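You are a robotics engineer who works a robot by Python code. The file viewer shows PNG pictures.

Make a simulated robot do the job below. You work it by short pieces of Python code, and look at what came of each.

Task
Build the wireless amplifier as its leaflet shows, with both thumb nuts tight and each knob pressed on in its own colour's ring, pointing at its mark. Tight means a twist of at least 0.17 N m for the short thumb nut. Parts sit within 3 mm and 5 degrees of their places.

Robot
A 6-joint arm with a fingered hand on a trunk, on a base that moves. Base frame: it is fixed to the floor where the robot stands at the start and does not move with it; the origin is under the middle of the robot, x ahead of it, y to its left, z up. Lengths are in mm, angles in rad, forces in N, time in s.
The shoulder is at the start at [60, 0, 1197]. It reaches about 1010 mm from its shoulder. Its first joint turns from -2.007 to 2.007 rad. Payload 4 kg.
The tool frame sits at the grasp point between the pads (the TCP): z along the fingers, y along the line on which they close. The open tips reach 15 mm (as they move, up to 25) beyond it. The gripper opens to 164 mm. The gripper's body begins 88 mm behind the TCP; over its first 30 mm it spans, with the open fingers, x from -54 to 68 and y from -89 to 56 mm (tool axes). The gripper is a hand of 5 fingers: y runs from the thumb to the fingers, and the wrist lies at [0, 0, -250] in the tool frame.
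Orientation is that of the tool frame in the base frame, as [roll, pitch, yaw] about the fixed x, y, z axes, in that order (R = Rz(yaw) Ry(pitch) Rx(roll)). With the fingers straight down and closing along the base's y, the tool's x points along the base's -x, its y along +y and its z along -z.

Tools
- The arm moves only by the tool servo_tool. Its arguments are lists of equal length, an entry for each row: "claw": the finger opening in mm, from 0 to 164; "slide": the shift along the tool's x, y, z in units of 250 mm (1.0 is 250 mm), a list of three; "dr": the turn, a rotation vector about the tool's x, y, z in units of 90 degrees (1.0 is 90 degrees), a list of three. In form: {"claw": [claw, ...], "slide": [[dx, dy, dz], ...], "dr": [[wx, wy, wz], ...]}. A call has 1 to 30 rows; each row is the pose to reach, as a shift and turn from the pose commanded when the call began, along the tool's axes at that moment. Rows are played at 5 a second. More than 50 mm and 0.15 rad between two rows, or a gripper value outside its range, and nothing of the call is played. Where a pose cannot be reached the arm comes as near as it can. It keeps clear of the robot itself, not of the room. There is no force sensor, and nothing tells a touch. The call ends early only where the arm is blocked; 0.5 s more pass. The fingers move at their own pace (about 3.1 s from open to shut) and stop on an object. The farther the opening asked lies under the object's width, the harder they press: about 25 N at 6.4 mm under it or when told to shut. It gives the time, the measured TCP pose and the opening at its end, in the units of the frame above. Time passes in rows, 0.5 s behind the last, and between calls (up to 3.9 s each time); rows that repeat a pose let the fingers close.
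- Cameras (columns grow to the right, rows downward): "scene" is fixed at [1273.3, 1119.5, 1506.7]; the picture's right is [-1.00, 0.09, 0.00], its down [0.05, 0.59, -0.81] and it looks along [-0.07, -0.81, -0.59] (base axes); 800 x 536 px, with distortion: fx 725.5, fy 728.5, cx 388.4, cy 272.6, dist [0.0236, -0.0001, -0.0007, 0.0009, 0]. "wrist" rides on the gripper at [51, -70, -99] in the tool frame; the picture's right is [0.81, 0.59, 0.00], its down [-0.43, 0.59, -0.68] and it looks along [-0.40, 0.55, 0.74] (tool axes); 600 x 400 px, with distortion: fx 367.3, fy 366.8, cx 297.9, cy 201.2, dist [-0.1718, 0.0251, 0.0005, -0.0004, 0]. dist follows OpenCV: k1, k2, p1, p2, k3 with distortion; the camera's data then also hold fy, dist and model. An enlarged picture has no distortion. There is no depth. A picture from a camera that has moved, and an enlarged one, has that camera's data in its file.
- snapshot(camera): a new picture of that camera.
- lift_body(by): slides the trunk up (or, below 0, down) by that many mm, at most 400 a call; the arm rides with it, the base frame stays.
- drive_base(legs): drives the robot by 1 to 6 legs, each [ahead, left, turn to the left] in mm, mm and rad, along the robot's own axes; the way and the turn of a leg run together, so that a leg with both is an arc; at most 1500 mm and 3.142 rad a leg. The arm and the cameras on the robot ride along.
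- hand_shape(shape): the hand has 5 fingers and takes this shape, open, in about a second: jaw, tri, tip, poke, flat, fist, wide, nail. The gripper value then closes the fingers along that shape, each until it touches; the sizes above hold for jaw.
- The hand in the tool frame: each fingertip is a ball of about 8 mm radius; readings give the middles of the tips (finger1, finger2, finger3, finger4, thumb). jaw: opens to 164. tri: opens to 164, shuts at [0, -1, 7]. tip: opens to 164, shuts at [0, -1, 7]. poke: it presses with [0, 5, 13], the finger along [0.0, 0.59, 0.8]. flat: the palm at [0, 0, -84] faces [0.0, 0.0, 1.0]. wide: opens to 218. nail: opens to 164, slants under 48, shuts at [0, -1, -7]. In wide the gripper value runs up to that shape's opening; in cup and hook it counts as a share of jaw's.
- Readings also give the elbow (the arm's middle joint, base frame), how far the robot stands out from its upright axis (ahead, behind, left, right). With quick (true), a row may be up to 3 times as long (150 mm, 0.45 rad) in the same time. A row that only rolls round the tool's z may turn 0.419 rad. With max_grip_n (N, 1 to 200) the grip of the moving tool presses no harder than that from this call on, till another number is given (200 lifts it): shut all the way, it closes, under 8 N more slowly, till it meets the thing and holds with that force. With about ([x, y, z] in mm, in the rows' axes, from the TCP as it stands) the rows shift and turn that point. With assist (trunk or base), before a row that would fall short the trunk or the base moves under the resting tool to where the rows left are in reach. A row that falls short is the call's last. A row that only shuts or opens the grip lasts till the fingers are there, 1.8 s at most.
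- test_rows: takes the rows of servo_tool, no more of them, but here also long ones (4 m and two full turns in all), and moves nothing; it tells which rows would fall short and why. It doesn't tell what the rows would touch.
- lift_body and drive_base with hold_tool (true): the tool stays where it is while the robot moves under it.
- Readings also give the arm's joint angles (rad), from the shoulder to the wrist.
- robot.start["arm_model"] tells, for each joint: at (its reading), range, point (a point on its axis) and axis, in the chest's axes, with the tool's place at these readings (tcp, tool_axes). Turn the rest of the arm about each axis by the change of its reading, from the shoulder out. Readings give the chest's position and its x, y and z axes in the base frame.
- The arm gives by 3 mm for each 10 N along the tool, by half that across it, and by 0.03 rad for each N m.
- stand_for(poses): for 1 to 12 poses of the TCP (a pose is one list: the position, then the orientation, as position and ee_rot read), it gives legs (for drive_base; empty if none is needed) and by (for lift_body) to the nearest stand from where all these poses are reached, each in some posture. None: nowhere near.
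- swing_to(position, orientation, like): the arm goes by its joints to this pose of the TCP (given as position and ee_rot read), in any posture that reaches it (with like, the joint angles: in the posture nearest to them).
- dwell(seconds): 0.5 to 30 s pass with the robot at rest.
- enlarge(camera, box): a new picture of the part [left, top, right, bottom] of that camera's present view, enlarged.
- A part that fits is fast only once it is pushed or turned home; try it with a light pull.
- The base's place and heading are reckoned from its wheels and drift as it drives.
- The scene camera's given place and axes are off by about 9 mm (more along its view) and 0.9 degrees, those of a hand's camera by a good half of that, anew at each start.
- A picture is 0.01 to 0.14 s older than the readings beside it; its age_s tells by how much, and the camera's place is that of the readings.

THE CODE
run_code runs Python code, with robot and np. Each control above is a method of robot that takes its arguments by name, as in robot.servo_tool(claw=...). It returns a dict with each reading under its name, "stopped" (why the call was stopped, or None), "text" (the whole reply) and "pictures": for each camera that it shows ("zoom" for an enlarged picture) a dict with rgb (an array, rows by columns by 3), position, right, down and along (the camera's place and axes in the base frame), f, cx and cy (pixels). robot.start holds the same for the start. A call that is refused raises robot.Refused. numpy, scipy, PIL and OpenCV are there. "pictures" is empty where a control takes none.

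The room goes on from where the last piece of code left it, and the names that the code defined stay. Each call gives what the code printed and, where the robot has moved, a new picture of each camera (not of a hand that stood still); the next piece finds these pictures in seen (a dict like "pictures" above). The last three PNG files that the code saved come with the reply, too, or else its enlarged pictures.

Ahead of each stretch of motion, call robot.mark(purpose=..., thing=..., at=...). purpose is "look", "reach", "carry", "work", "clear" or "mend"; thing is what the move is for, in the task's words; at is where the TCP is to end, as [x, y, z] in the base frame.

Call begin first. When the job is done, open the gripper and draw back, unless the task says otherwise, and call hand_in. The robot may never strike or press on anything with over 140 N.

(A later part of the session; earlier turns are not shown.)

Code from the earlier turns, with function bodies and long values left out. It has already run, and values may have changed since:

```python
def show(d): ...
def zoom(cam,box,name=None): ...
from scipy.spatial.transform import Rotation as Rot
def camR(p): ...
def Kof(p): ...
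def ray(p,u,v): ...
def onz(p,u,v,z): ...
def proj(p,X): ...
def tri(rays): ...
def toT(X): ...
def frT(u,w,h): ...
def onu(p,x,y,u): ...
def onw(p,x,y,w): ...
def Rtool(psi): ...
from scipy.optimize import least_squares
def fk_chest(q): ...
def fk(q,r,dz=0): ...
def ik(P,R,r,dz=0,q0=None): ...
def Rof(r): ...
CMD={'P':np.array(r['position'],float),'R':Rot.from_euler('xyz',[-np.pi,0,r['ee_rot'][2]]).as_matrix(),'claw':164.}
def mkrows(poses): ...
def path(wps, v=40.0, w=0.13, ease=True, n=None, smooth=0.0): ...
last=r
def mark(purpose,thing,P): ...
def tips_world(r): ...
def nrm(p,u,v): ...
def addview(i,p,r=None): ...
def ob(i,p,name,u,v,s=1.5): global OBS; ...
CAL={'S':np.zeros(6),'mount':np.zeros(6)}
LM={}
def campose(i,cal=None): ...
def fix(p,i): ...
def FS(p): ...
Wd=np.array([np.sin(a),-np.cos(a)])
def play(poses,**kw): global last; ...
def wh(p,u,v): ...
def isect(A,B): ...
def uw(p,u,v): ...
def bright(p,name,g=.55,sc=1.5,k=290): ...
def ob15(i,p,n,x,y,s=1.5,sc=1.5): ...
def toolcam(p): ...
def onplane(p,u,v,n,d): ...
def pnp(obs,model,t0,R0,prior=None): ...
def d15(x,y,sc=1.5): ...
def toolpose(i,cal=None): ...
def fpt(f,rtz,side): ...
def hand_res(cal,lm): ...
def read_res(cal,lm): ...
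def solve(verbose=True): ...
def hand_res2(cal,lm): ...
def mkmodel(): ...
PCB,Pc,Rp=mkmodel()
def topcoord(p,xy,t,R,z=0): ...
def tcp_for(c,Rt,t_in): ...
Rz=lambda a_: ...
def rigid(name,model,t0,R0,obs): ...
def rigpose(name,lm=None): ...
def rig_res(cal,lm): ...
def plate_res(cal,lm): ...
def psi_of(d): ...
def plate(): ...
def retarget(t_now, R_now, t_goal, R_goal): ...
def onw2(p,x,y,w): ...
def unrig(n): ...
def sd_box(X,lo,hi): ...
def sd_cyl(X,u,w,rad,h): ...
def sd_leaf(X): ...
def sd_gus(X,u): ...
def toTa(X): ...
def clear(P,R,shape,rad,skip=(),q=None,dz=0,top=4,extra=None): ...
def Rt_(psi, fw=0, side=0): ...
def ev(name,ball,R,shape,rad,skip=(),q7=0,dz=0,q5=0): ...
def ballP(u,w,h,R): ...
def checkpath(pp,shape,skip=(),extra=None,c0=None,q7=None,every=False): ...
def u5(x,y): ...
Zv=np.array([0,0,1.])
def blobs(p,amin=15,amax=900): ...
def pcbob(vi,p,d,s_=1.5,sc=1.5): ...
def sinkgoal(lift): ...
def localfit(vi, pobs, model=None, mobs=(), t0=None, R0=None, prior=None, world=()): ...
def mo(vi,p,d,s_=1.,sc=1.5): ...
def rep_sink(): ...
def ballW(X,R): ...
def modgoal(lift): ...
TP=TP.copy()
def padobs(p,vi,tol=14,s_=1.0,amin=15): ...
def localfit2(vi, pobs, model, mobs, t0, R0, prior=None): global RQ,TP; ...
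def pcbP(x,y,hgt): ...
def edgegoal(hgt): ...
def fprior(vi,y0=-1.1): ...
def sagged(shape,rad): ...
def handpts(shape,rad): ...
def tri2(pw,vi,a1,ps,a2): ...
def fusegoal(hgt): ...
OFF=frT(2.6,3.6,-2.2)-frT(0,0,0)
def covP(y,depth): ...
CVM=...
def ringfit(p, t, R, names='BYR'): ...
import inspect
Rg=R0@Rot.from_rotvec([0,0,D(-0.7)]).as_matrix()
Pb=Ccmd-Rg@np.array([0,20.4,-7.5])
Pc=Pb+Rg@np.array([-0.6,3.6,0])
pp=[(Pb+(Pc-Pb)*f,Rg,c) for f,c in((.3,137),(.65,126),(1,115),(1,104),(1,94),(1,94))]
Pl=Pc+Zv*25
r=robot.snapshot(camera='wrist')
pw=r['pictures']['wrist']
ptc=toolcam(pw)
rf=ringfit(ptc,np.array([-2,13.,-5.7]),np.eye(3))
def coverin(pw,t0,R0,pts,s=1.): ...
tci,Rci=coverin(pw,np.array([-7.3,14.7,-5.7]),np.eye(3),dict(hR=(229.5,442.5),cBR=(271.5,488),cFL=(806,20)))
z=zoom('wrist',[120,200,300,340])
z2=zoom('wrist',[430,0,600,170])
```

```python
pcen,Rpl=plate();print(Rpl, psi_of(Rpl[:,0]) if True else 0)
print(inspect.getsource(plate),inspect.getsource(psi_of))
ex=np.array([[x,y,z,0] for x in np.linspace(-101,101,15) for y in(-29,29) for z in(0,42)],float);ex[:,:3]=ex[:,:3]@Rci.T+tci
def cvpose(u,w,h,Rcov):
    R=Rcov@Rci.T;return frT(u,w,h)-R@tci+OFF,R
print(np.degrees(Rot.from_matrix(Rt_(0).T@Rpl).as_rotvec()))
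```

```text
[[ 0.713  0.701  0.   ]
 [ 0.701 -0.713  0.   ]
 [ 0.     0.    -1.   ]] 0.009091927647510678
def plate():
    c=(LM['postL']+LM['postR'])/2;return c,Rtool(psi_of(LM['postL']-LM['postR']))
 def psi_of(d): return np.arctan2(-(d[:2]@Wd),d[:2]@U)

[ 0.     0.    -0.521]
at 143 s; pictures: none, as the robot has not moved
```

```python
pc=toT(pcen)
cur=toT(CMD['P']-OFF+CMD['R']@tci);print(cur)
w1=cvpose(620,255,98,Rt_(-93));w2=cvpose(600,150,116,Rt_(-48));w3=cvpose(520,108,118,Rt_(-8));w4=cvpose(pc[0]+25,pc[1],117,Rpl);w5=cvpose(pc[0],pc[1],112,Rpl)
w3_=w3
w3=np.r_[Wd,0]
pp=path([(w1[0],w1[1],94),(w2[0],w2[1],94),(w3_[0],w3_[1],94),(w4[0],w4[1],94),(w5[0],w5[1],94)],v=30,w=0.11,smooth=1.5)
checkpath(pp,'jaw',skip=('cover',),extra=ex,every=True)
print(robot.test_rows(**mkrows(pp))['text'])
```

```text
[626.235 262.394  68.343]
0 [637. 268.  71.] 94 [-0.46  0.82  0.    1.7  -0.    0.63  2.14] 0.0 (30.8, 'yellow', 'held')
1 [634. 260.  84.] 94 [-0.46  0.78  0.    1.73 -0.01  0.64  2.11] 0.0 (38.4, 'yellow', 'held')
2 [631. 246.  91.] 94 [-0.47  0.74  0.    1.79 -0.01  0.63  2.01] 0.0 (39.3, 'yellow', 'held')
3 [628. 231.  96.] 94 [-0.48  0.7   0.    1.84 -0.01  0.61  1.91] 0.0 (41.4, 'yellow', 'held')
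4 [626. 215.  98.] 94 [-0.49  0.67  0.    1.9  -0.01  0.59  1.82] 0.0 (43.8, 'yellow', 'held')
5 [623. 199. 101.] 94 [-0.5   0.64  0.    1.95 -0.01  0.56  1.73] 0.0 (46.3, 'yellow', 'held')
6 [621. 184. 103.] 94 [-0.51  0.61  0.    2.   -0.02  0.54  1.64] 0.0 (48.7, 'yellow', 'held')
7 [618. 168. 105.] 94 [-0.53  0.57  0.    2.05 -0.02  0.52  1.55] 0.0 (51.0, 'yellow', 'held')
8 [613. 154. 107.] 94 [-0.53  0.55  0.    2.1  -0.02  0.5   1.45] 0.0 (53.0, 'yellow', 'held')
9 [605. 143. 109.] 94 [-0.53  0.52  0.    2.15 -0.02  0.48  1.35] 0.0 (54.3, 'yellow', 'held')
10 [594. 134. 109.] 94 [-0.52  0.49  0.    2.19 -0.03  0.46  1.23] 0.0 (47.4, 'postL', 'held')
11 [581. 126. 110.] 94 [-0.5   0.47  0.    2.23 -0.03  0.44  1.11] 0.0 (33.0, 'postL', 'held')
12 [568. 118. 110.] 94 [-0.48  0.45  0.    2.28 -0.03  0.42  0.99] 0.0 (22.6, 'postL', 'held')
13 [555. 111. 110.] 94 [-0.46  0.43  0.    2.32 -0.03  0.4   0.86] 0.0 (19.1, 'postL', 'held')
14 [541. 104. 111.] 94 [-0.44  0.41  0.    2.36 -0.03  0.38  0.73] 0.0 (22.6, 'postL', 'held')
15 [522.  98. 111.] 94 [-0.4   0.39  0.    2.39 -0.04  0.36  0.59] 0.0 (28.0, 'postL', 'held')
16 [499.  95. 111.] 94 [-0.34  0.37  0.    2.43 -0.04  0.34  0.5 ] 0.0 (26.7, 'shB', 'held')
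17 [471.  94. 111.] 94 [-0.26  0.36  0.    2.46 -0.04  0.32  0.39] 0.0 (23.1, 'shB', 'held')
18 [443.  93. 110.] 94 [-0.17  0.35  0.    2.48 -0.03  0.31  0.28] 0.0 (20.4, 'shB', 'held')
19 [414.  93. 110.] 94 [-0.08  0.34  0.    2.49 -0.03  0.3   0.16] 0.0 (18.9, 'shB', 'held')
20 [385.  92. 109.] 94 [ 0.01  0.34  0.    2.5  -0.03  0.29  0.03] 0.0 (18.2, 'shB', 'held')
21 [364.  92. 107.] 94 [ 0.08  0.35  0.    2.49 -0.03  0.29 -0.04] 0.0 (17.0, 'shR', 'held')
22 [354.  92. 105.] 94 [ 0.11  0.36  0.    2.49 -0.03  0.28 -0.08] 0.0 (15.9, 'shR', 'held')
rows 23 worst [((15.9, 'shR', 'held'), 22), ((17.0, 'shR', 'held'), 21), ((18.2, 'shB', 'held'), 20)] end q [ 0.11  0.36  0.    2.49 -0.03  0.28 -0.08]
every row is in reach
fingertips at the last pose, as now bent (base frame): [[1187.0, 452.0, 896.0], [1218.0, 386.0, 897.0], [1172.0, 342.0, 897.0], [1108.0, 375.0, 897.0], [1123.0, 439.0, 896.0]]
at 143 s; pictures: scene, wrist
```

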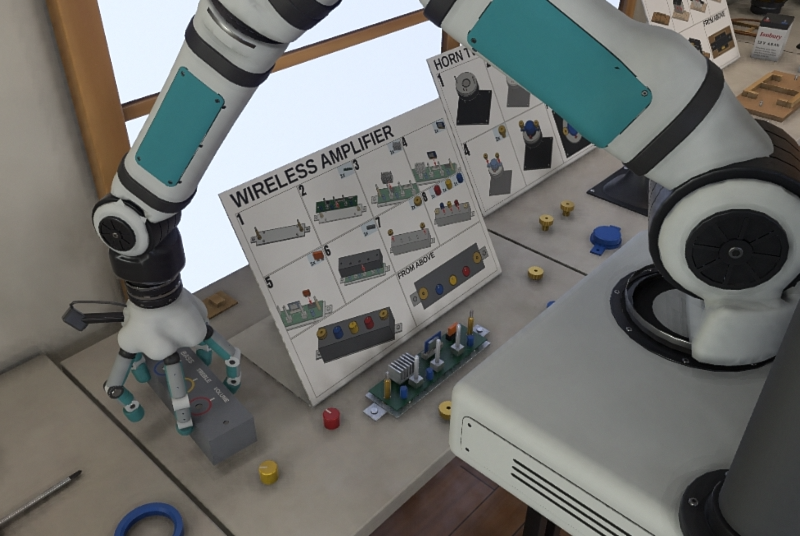

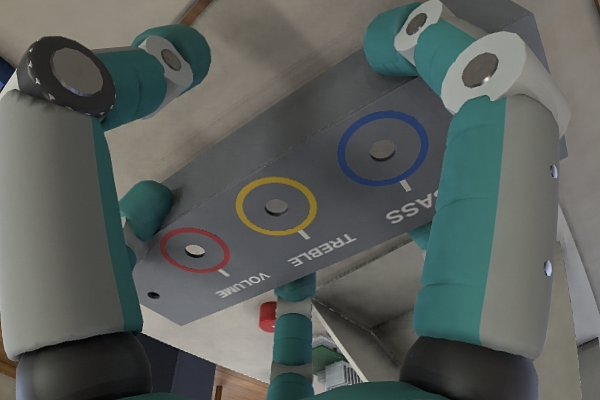

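```python
mark('carry','cover',pp[-1][0]-OFF)
play(pp);print(last['fingertips'])
r=robot.snapshot(camera='wrist');pw=r['pictures']['wrist'];bright(pw,'w0');addview('W28',pw,last)
zs=zoom('scene',[350,270,530,430]);bright(zs,'z1',sc=1.5,g=.7,k=290)
```

```text
t 148.1 cmd [356.457  95.555 102.741] meas-cmd [-4.158 -2.738  2.259] drot [-0.002  0.002 -0.001] width 95.1 chest z 1211.1 q7 -0.075 {}
[[53.1, -21.2, 5.8], [31.5, 45.8, 7.8], [-33.1, 45.8, 7.3], [-52.7, -23.1, 5.4], [0.0, -55.1, 7.0]]
at 148 s; pictures: scene, wrist, w0.png, z1.png
```

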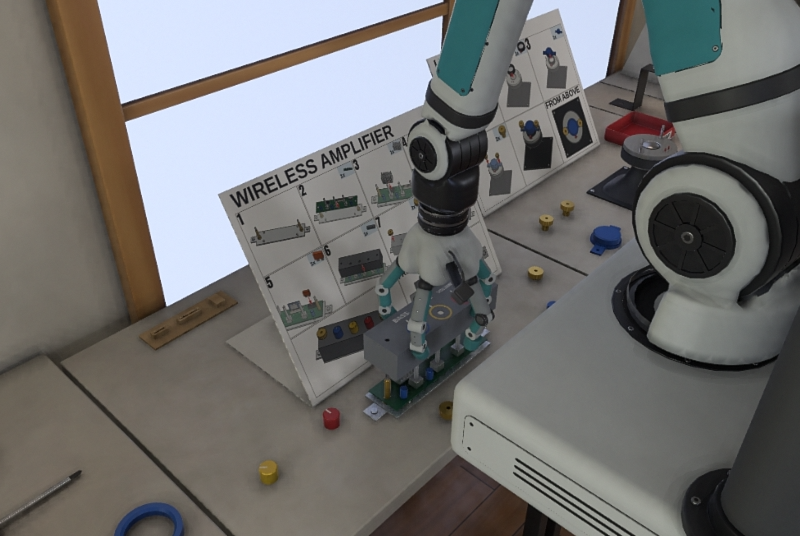

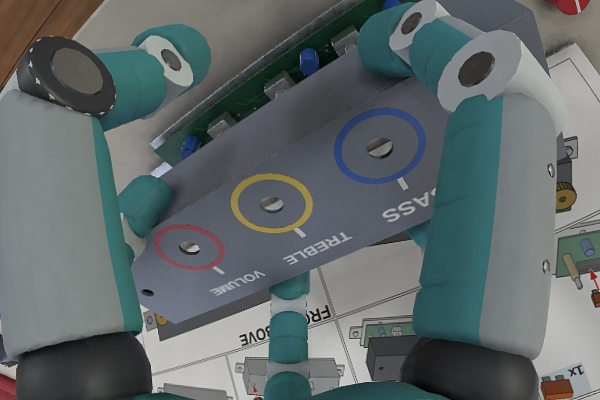

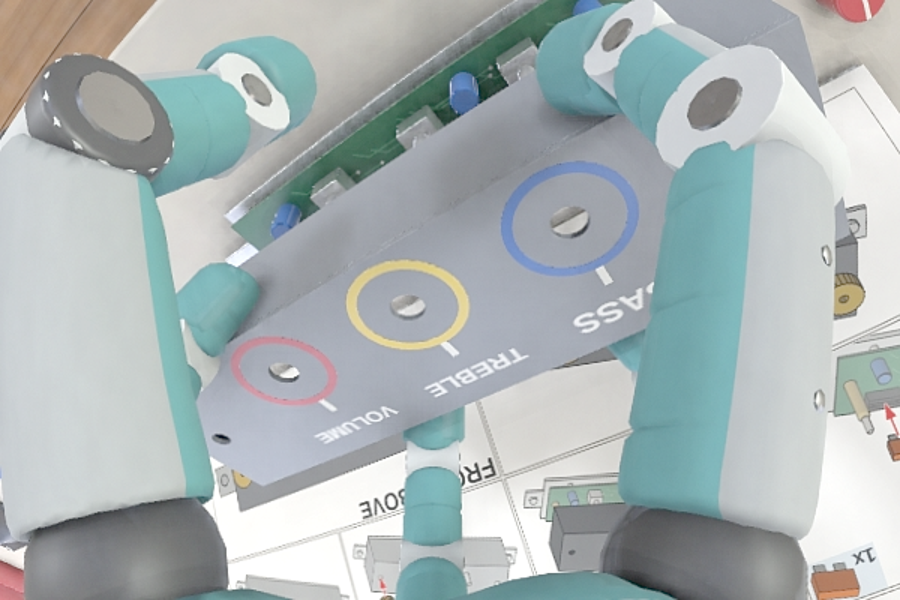

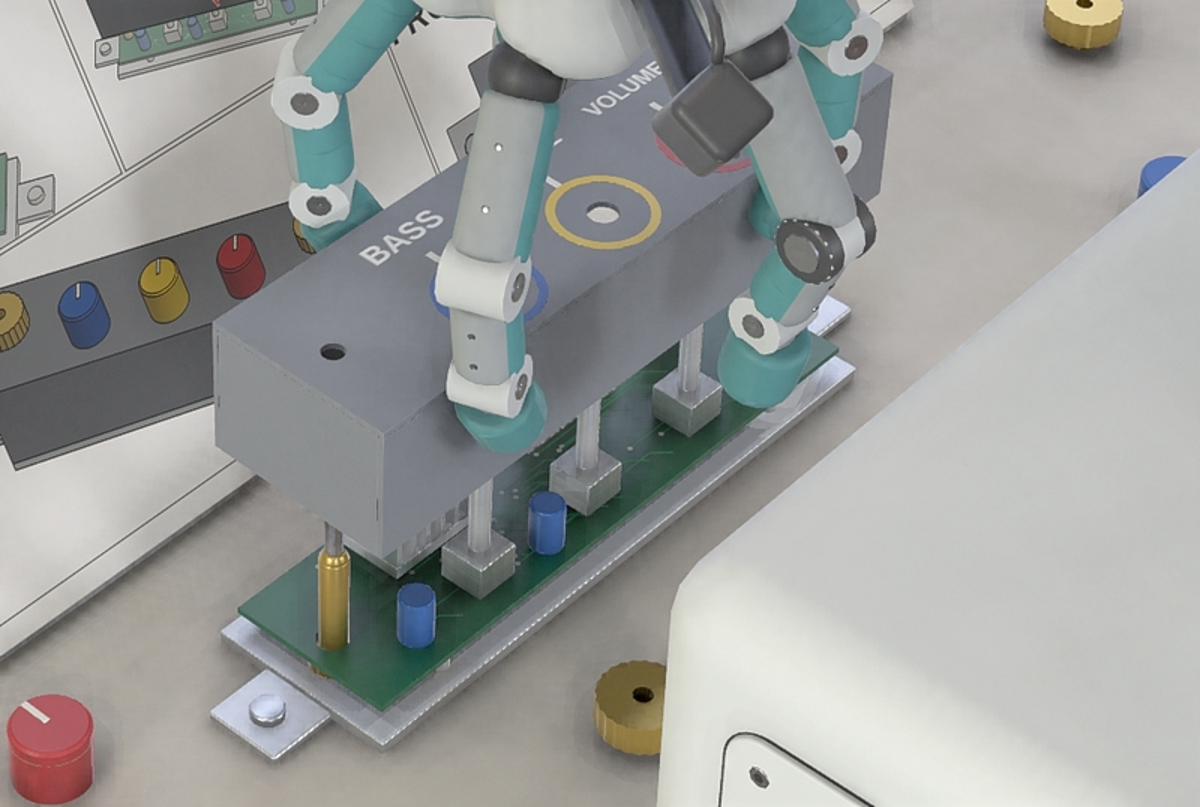

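```python
print({k:v.round(1) for k,v in PCB.items()})
zL=zoom('scene',[355,320,425,400]);bright(zL,'z1',sc=1.5,g=.7)
zR=zoom('scene',[430,265,510,345]);bright(zR,'z2',sc=1.5,g=.7)
zw=zoom('wrist',[130,0,400,180]);bright(zw,'z3',sc=1.5)
```

```text
{'p_cBR': array([-97.5,  26.4,   0.5]), 'p_chipBL': array([52.8, 21. , -1. ]), 'p_chipBR': array([35. , 21.5, -0.2]), 'p_fBL': array([-55.1,  18.5,  -7.7]), 'p_fBR': array([-77.4,  18.6,  -7.5]), 'p_fFL': array([-55.3,  10. ,  -7.5]), 'p_fFR': array([-78.5,  10.5,  -6.4]), 'p_hsR': array([30. , 11.9,  0. ]), 'p_pad1': array([20.8, 14.4,  0. ]), 'p_pad2': array([24.1, 20.7,  0. ]), 'p_pad3': array([25. , 22.4, -0.2]), 'p_pad4': array([15.7,  4.5,  0.2]), 'p_rBL': array([-37.1,  -5. , -10.5]), 'p_rBR': array([-49.8,  -5.6, -12.5]), 'p_rFL': array([-37.5, -18.4, -10.1]), 'p_rFR': array([-51. , -18.6, -10.2]), 'p_sBL': array([-1.4, 18.8, -7.5]), 'p_sBR': array([-39.1,  19. ,  -7.4]), 'p_sFL': array([-1.2,  9.4, -7.7]), 'p_sFR': array([-39.5,   9.9,  -7. ]), 'p_shB': array([ 44. , -12. , -49.7]), 'p_shR': array([-43.9, -12. , -49.7]), 'p_shY': array([ -0.1, -12.1, -49.7]), 'p_hsL': array([58. , 11.9,  0. ]), 'holeL': array([88.,  0.,  0.]), 'holeR': array([-88.,   0.,   0.]), 'cBL': array([97.2, 25.8,  0. ]), 'cFL': array([ 97.2, -25.8,   0. ]), 'cBR': array([-97.2,  25.8,   0. ]), 'cFR': array([-97.2, -25.8,   0. ]), 'padA': array([71.3, 20.8, -0. ]), 'padB': array([65.4, 22.1, -0. ]), 'padC': array([55.8,  1.2,  0. ]), 'padD': array([ 33.5, -17.1,  -0. ]), 'padE': array([ 31.9, -14.8,  -0. ]), 'padF': array([27.3, -6.1, -0. ]), 'padG': array([25.2, -1.3,  0. ]), 'padH': array([ 63.3, -12. ,   0. ]), 'a0': array([ 63.3, -12. ,  -0. ]), 'a1': array([55.6,  1.2,  0. ]), 'a2': array([71.4, 20.8,  0. ]), 'a3': array([57.4, 10.4,  0.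 ]), 'a4': array([ 31.8, -14.8,   0. ]), 'a5': array([65.4, 22.2,  0. ]), 'a6': array([27.4, -6.1, -0. ]), 'a7': array([25.2, -1. ,  0. ]), 'a8': array([13.2, -5.2, -0. ]), 'a9': array([14.4,  0.3,  0. ]), 'a10': array([15.7,  4.3, -0. ]), 'a11': array([12.6,  2.1, -0. ]), 'a12': array([20.8, 14.3, -0. ]), 'a13': array([24.1, 20.6,  0. ]), 'a14': array([-2.4,  7.5, -0. ]), 'a15': array([-8.8,  4.3, -0. ]), 'a16': array([-10.9,  22.7,  -0. ]), 'a17': array([-22.3,  -9.8,  -0. ]), 'a18': array([-33. , -12.3,   0. ]), 'a19': array([46.6, -1.3,  0. ]), 'a20': array([ 35.1, -16.5,   0. ]), 'a21': array([ 33.5, -17.1,  -0. ]), 'a22': array([  3.4, -18.4,  -0. ]), 'a23': array([25. , 22.4, -0. ]), 'a24': array([-8. ,  3.9, -0. ]), 'hBL': array([-54.8,  18.3,  -7.8]), 'hFL': array([-54.8,   9.7,  -7.8]), 'hFLb': array([-54.8,   9.7,   0. ]), 'hBLb': array([-54.8,  18.3,   0. ])}
at 148 s; pictures: z1.png, z2.png, z3.png
```

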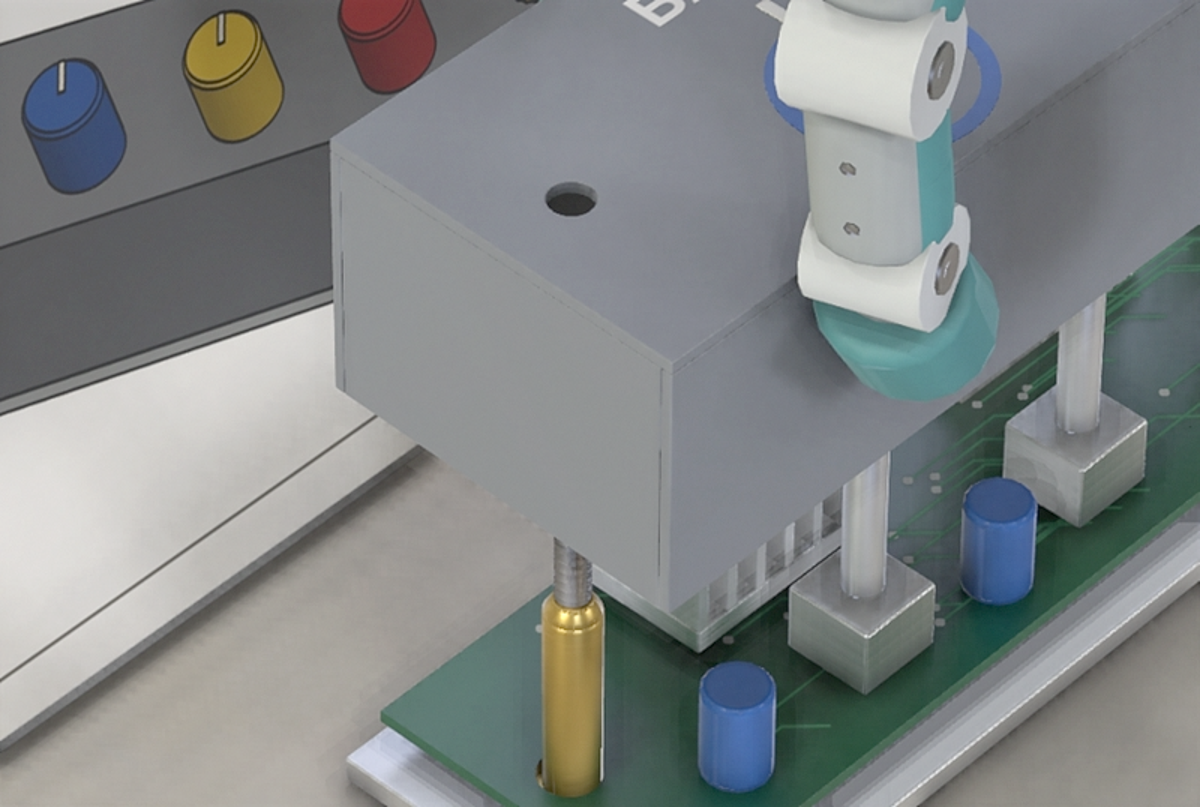

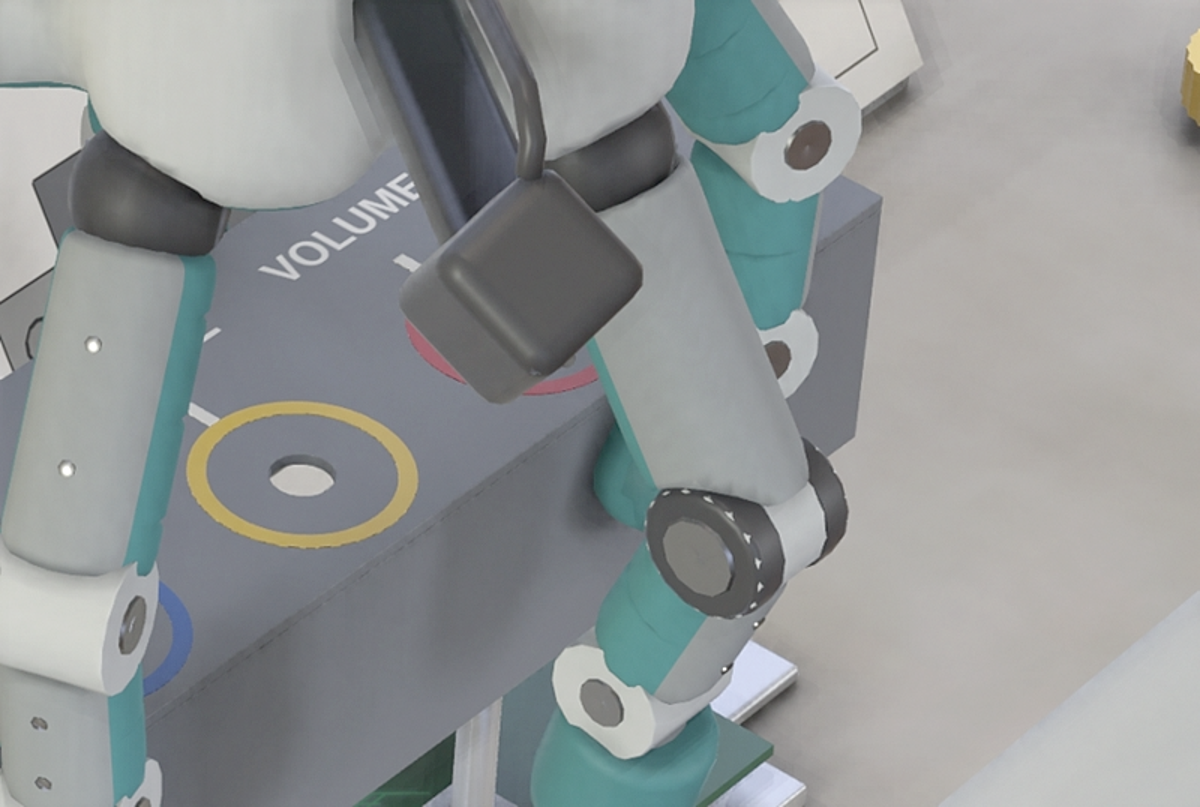

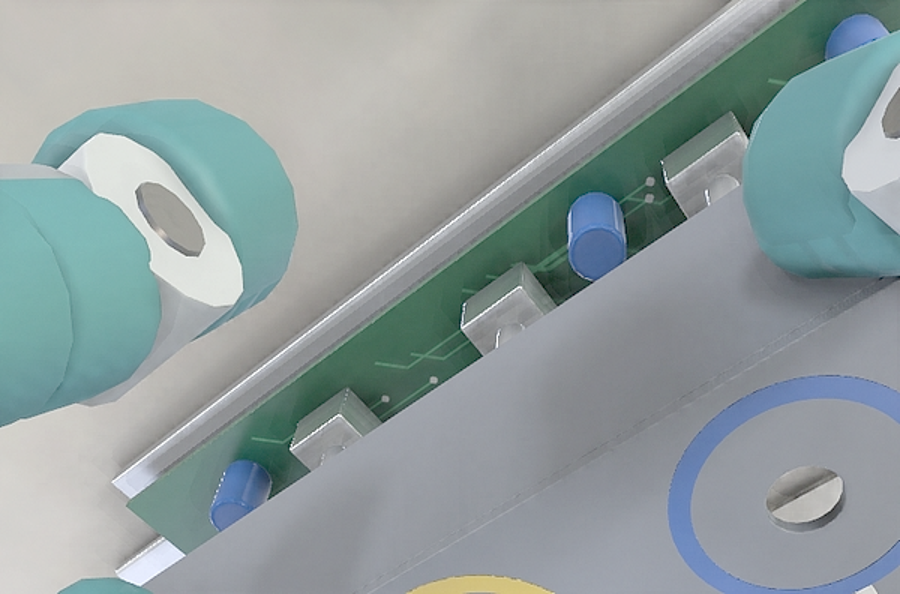

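```python
tp,Rq=rigpose('pcb');fw=fix(zw,'W28') if 'W28' in CAL else zw
for n in('cFR','padD','padE','a17','a18'): print(n,proj(zw,Rq@PCB[n]+tp)[0]*1.5)
pobs=mo('W28',zw,dict(cFR=(127,505),padD=(650,182),padE=(649,198),a17=(433,380),a18=(385,399)),1.)
tw,Rw=toolpose('W28');ptc=toolcam(pw);tci,Rci=coverin(pw,tci,Rci,dict(hR=(220.5,438),cBR=(261.5,485),cFL=(799,17)))
rf=ringfit(ptc,tci,Rci)
mobs=[('W28',n,nrm(pw,*xy),.3/pw['f']) for n,xy in rf.items()]+mo('W28',pw,dict(hR=(220.5,438),cBR=(261.5,485),cFL=(799,17)),.6)
mobs+=mo('S',zL,dict(cBL=(330,139),cFL=(671,366),hL=(571,199)),1.5)+mo('S',zR,dict(Y=(303,475),cFR=(882,198)),1.5)
tC,RCv=localfit('W28',pobs,CVM,mobs,tw+Rw@tci,Rw@Rci)
print(toT(tC),np.degrees(Rot.from_matrix(Rpl.T@RCv).as_rotvec()))
for n,zz,xy in(('cBL',zL,(336,385)),('cFL',zL,(667,613)),('cFR',zR,(855,436))):
    s=least_squares(lambda H:proj(FS(zz),tC+RCv@(CVM[n]+[0,0,H[0]]))[0]-d15(*xy),[42.]);print(n,s.x,s.fun)
```

```text
cFR [134.405 520.769]
padD [670.955 186.006]
padE [670.165 202.919]
a17 [448.458 390.362]
a18 [399.071 409.846]
  ring B [-0.46 -1.71] 13.71 1.0
  ring Y [-0.36 -2.19] 13.74 1.0
  ring R [-0.5  -2.65] 13.78 1.0
[-7.48 12.03 -6.29] [0.41 0.16 0.69] [-0.4 -0.1 -0.1 -0.2  0.1 -0.3  0.3  0.4 -0.2  0.1  0.2  0.1  0.2  0.1]
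  ring B [0.1 0.1] 13.81 1.0
  ring Y [-0.05  0.1 ] 13.78 1.0
  ring R [-0.17  0.12] 13.77 1.0
view [-0.097  0.06   0.035] [-0.737  3.2    0.578] res [-1.2  0.9 -0.3 -0.3 -0.   0.   0.1  0.  -0.1 -0.1 -1.   0.6  0.  -0.4  0.7 -1.3  0.9  0.6 -0.4  1.3  0.8  0.1  0.5  0.4 -0.8 -0.3  0.6  0.2  0.   0.1  1.
 -1. ]
[346.075 105.87  111.037] [-0.914 -0.395  0.902]
cBL [41.642] [-0.697  0.011]
cFL [41.616] [-2.014 -0.043]
cFR [42.219] [-0.322 -0.04 ]
at 148 s; pictures: none, as the robot has not moved
```

```python
print(toT(tp),np.degrees(Rot.from_matrix(Rpl.T@Rq).as_rotvec()), toT(TP))
Rgoal=Rpl@Rot.from_rotvec([0,0,0.3*Rot.from_matrix(Rpl.T@Rq).as_rotvec()[2]]).as_matrix()
gu,gw=(0.65*pc+0.35*toT(tp))[:2];print(gu,gw)
P1,R1=retarget(tC,RCv,frT(gu,gw,103),Rgoal);P2=P1-Zv*(103-67.5)
pp=[(CMD['P']+(P1-CMD['P'])*.4,R1,94),(P1,R1,94)]+[(P1+(P2-P1)*f,R1,94) for f in(.2,.45,.7,.9,1.)]
mark('carry','cover',P2-OFF)
play(pp);print(last['fingertips'])
r=robot.snapshot(camera='wrist');pw=r['pictures']['wrist'];bright(pw,'w0');addview('W29',pw,last)
zL=zoom('scene',[355,340,435,420]);bright(zL,'z1',sc=1.5,g=.7)
zR=zoom('scene',[425,285,505,365]);bright(zR,'z2',sc=1.5,g=.7)
```

```text
[346.963 106.16   13.624] [-0.019  0.003  0.023] [346.962 106.087  13.607]
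347.25977549820766 105.92665798559955
t 150.0 cmd [357.533  95.319  59.44 ] meas-cmd [-2.724 -4.527  3.36 ] drot [ 0.004 -0.004 -0.001] width 95.0 chest z 1211.1 q7 -0.093 {}
[[53.1, -21.2, 5.8], [31.5, 45.8, 7.8], [-33.8, 43.9, 5.8], [-52.6, -24.9, 6.5], [0.0, -55.1, 7.0]]
at 150 s; pictures: scene, wrist, w0.png, z1.png, z2.png
```

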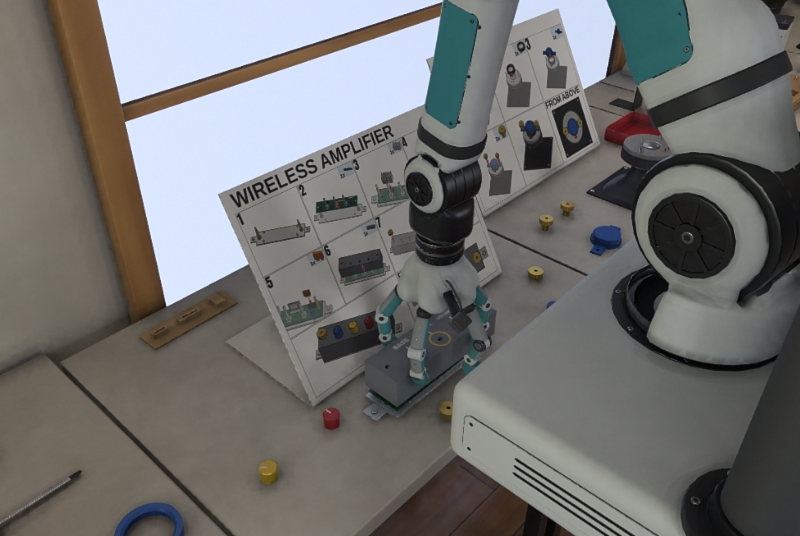

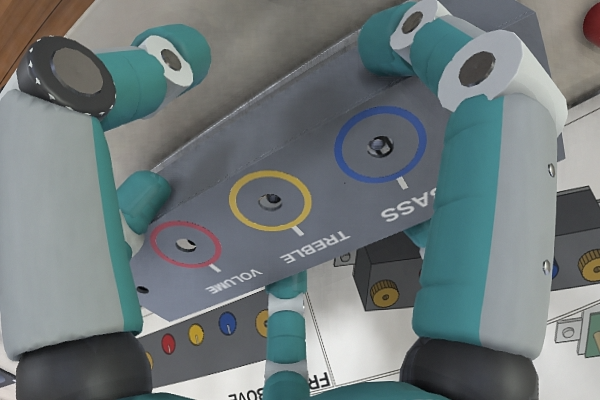

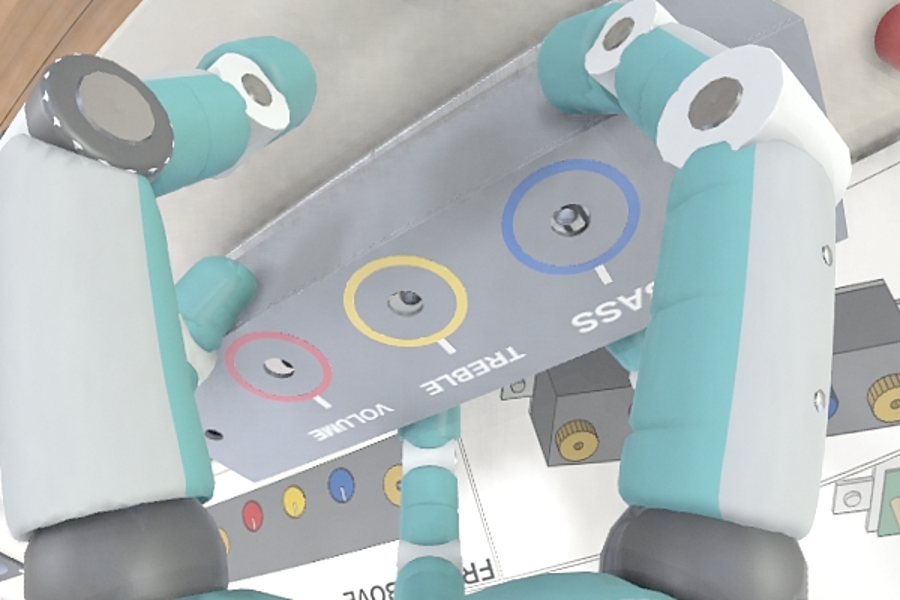

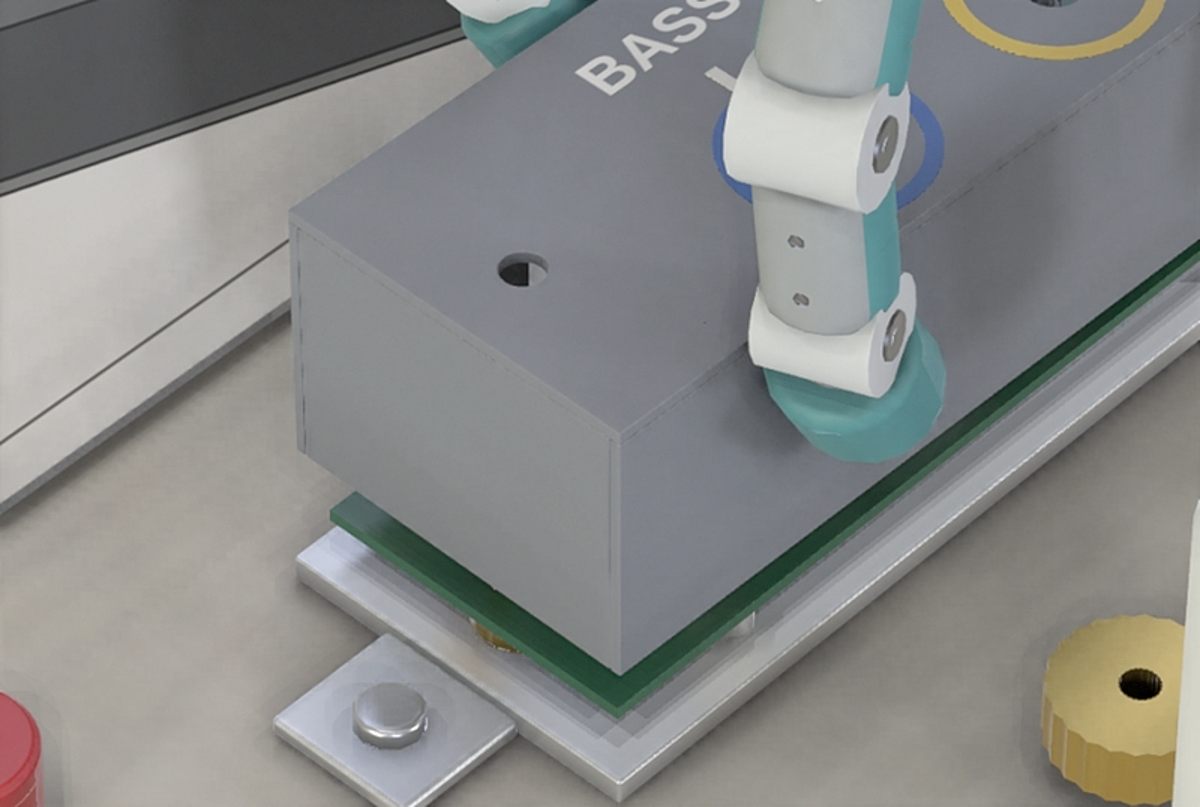

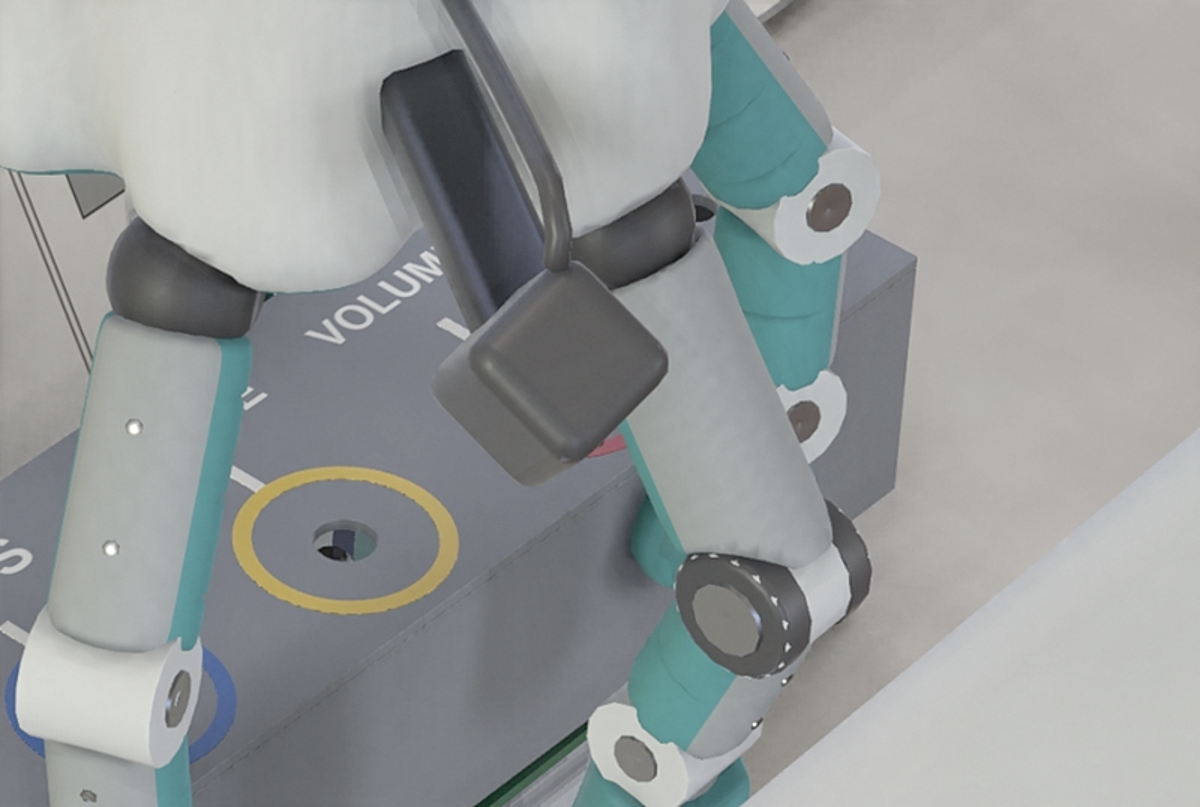

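```python
zw=zoom('wrist',[330,100,430,190]);bright(zw,'z3',sc=1.5)
zw2=zoom('wrist',[120,160,320,330]);bright(zw2,'z4',sc=1.5)
CVM['bBL']=CVM['cBL']+[0,0,41.7];CVM['bFL']=CVM['cFL']+[0,0,41.7];CVM['bFR']=CVM['cFR']+[0,0,41.7]
tw,Rw=toolpose('W29');ptc=toolcam(pw);wp=dict(hR=(213,435),cBR=(253.5,482),cFL=(802,17));tci,Rci=coverin(pw,tci,Rci,wp)
rf=ringfit(ptc,tci,Rci)
mobs=[('W29',n,nrm(pw,*xy),.3/pw['f']) for n,xy in rf.items()]+mo('W29',pw,wp,.6)
mobs+=mo('S',zL,dict(cBL=(289,211),cFL=(621,435),hL=(523,270),bBL=(298,448),bFL=(621,675)),1.5)+mo('S',zR,dict(Y=(346,540),cFR=(917,258),bFR=(895,488)),1.5)
tC,RCv=localfit('W29',[],CVM,mobs,tw+Rw@tci,Rw@Rci)
print(toT(tC),np.degrees(Rot.from_matrix(Rpl.T@RCv).as_rotvec()))
for n in 'BYR': print(n,toT(tC+RCv@CVM[n])-toT(tp+Rq@PCB['p_sh'+n]))
print('L',toT(tC+RCv@CVM['hL'])-toT(LM['postL']),'R',toT(tC+RCv@CVM['hR'])-toT(LM['postR']))
```

```text
ring B [ 0.48 -0.29] 13.83 1.0
  ring Y [ 0.28 -1.19] 13.82 1.0
  ring R [-0.02 -2.06] 13.81 1.0
[-7.3  10.61 -6.4 ] [ 0.54 -0.07  1.79] [-0.7 -0.6 -0.2 -0.3  0.1 -0.1  0.4  0.1 -0.1  0.5  0.5  0.4  0.3 -0. ]
  ring B [0.1  0.33] 13.84 1.0
  ring Y [-0.02  0.15] 13.8 1.0
  ring R [-0.08 -0.01] 13.75 1.0
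view [-0.978 -0.365  0.186] [ 0.825 -0.972 -1.704] res [-1.9 -0.5 -0.5 -0.3  0.7 -0.3  0.8  0.1 -0.3  1.6  1.9  1.   0.3  0.4 -0.7 -0.3  1.  -0.2 -0.3  0.8 -1.   0.1  0.4  0.4  0.4 -0.6 -0.4 -0.5]
[348.436 102.633  68.585] [ 0.478 -0.052  1.097]
B [ 1.68  -2.735  5.363]
Y [ 1.837 -3.413  5.317]
R [ 1.586 -4.382  5.396]
L [ 0.937 -1.483 11.822] R [ 1.096 -4.853 11.891]
at 150 s; pictures: z3.png, z4.png
```

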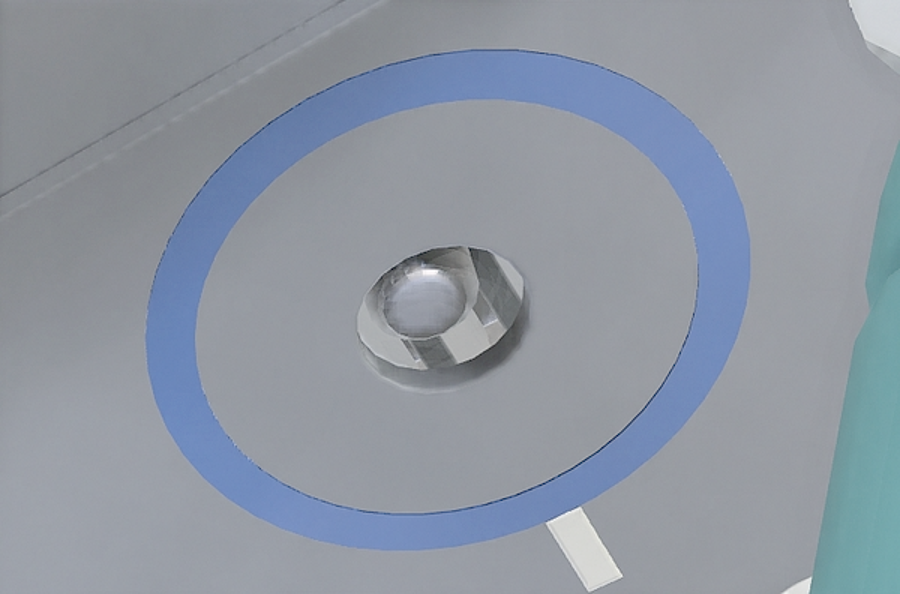

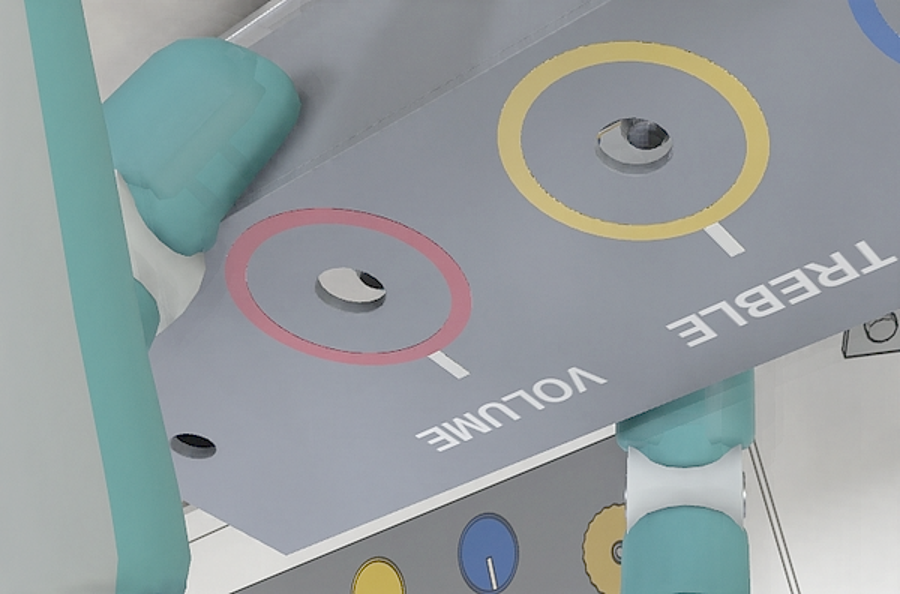

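```python
pobs=mo('W29',zw,dict(p_shB=(425,302)),2.)+mo('W29',zw2,dict(p_shY=(648,133)),2.)
tC,RCv=localfit('W29',pobs,CVM,mobs,tw+Rw@tci,Rw@Rci)
print(toT(tC),np.degrees(Rot.from_matrix(Rpl.T@RCv).as_rotvec()))
P1,R1=retarget(tC,RCv,frT(gu,gw,66.0),Rgoal)
Pm=P1+Zv*2.0
pp=[(CMD['P']+(Pm-CMD['P'])*.5,R1,94),(Pm,R1,94),(P1,R1,94)]
mark('carry','cover',P1-OFF)
play(pp);print(last['fingertips'])
r=robot.snapshot(camera='wrist');pw=r['pictures']['wrist'];bright(pw,'w0');addview('W30',pw,last)
zL=zoom('scene',[355,340,435,420]);bright(zL,'z1',sc=1.5,g=.7)
zR=zoom('scene',[425,285,505,365]);bright(zR,'z2',sc=1.5,g=.7)
zw2=zoom('wrist',[140,110,440,310]);bright(zw2,'z4',sc=2.5)
```

```text
view [-1.063 -1.251 -0.494] [ 0.49  -0.857 -2.297] res [-0.   0.6 -1.9  1.5 -1.7 -0.9 -0.2 -0.6  0.9 -0.5  0.8  0.1 -0.3  1.6  1.6  1.1  0.6  0.2 -0.8 -0.6  1.1 -0.4  0.2  0.5 -0.9 -0.4  0.3  0.2  0.4 -0.9 -0.2
 -0.9]
[347.696 103.221  67.858] [ 0.525 -0.129  1.156]
t 151.1 cmd [356.957  97.906  57.533] meas-cmd [-3.341 -2.566  1.867] drot [ 0.001 -0.005  0.001] width 94.6 chest z 1211.1 q7 -0.112 {}
[[53.1, -21.2, 5.8], [31.5, 45.8, 7.8], [-33.8, 43.9, 5.8], [-51.3, -25.4, 6.3], [0.0, -55.1, 7.0]]
at 151 s; pictures: scene, wrist, z1.png, z2.png, z4.png
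```

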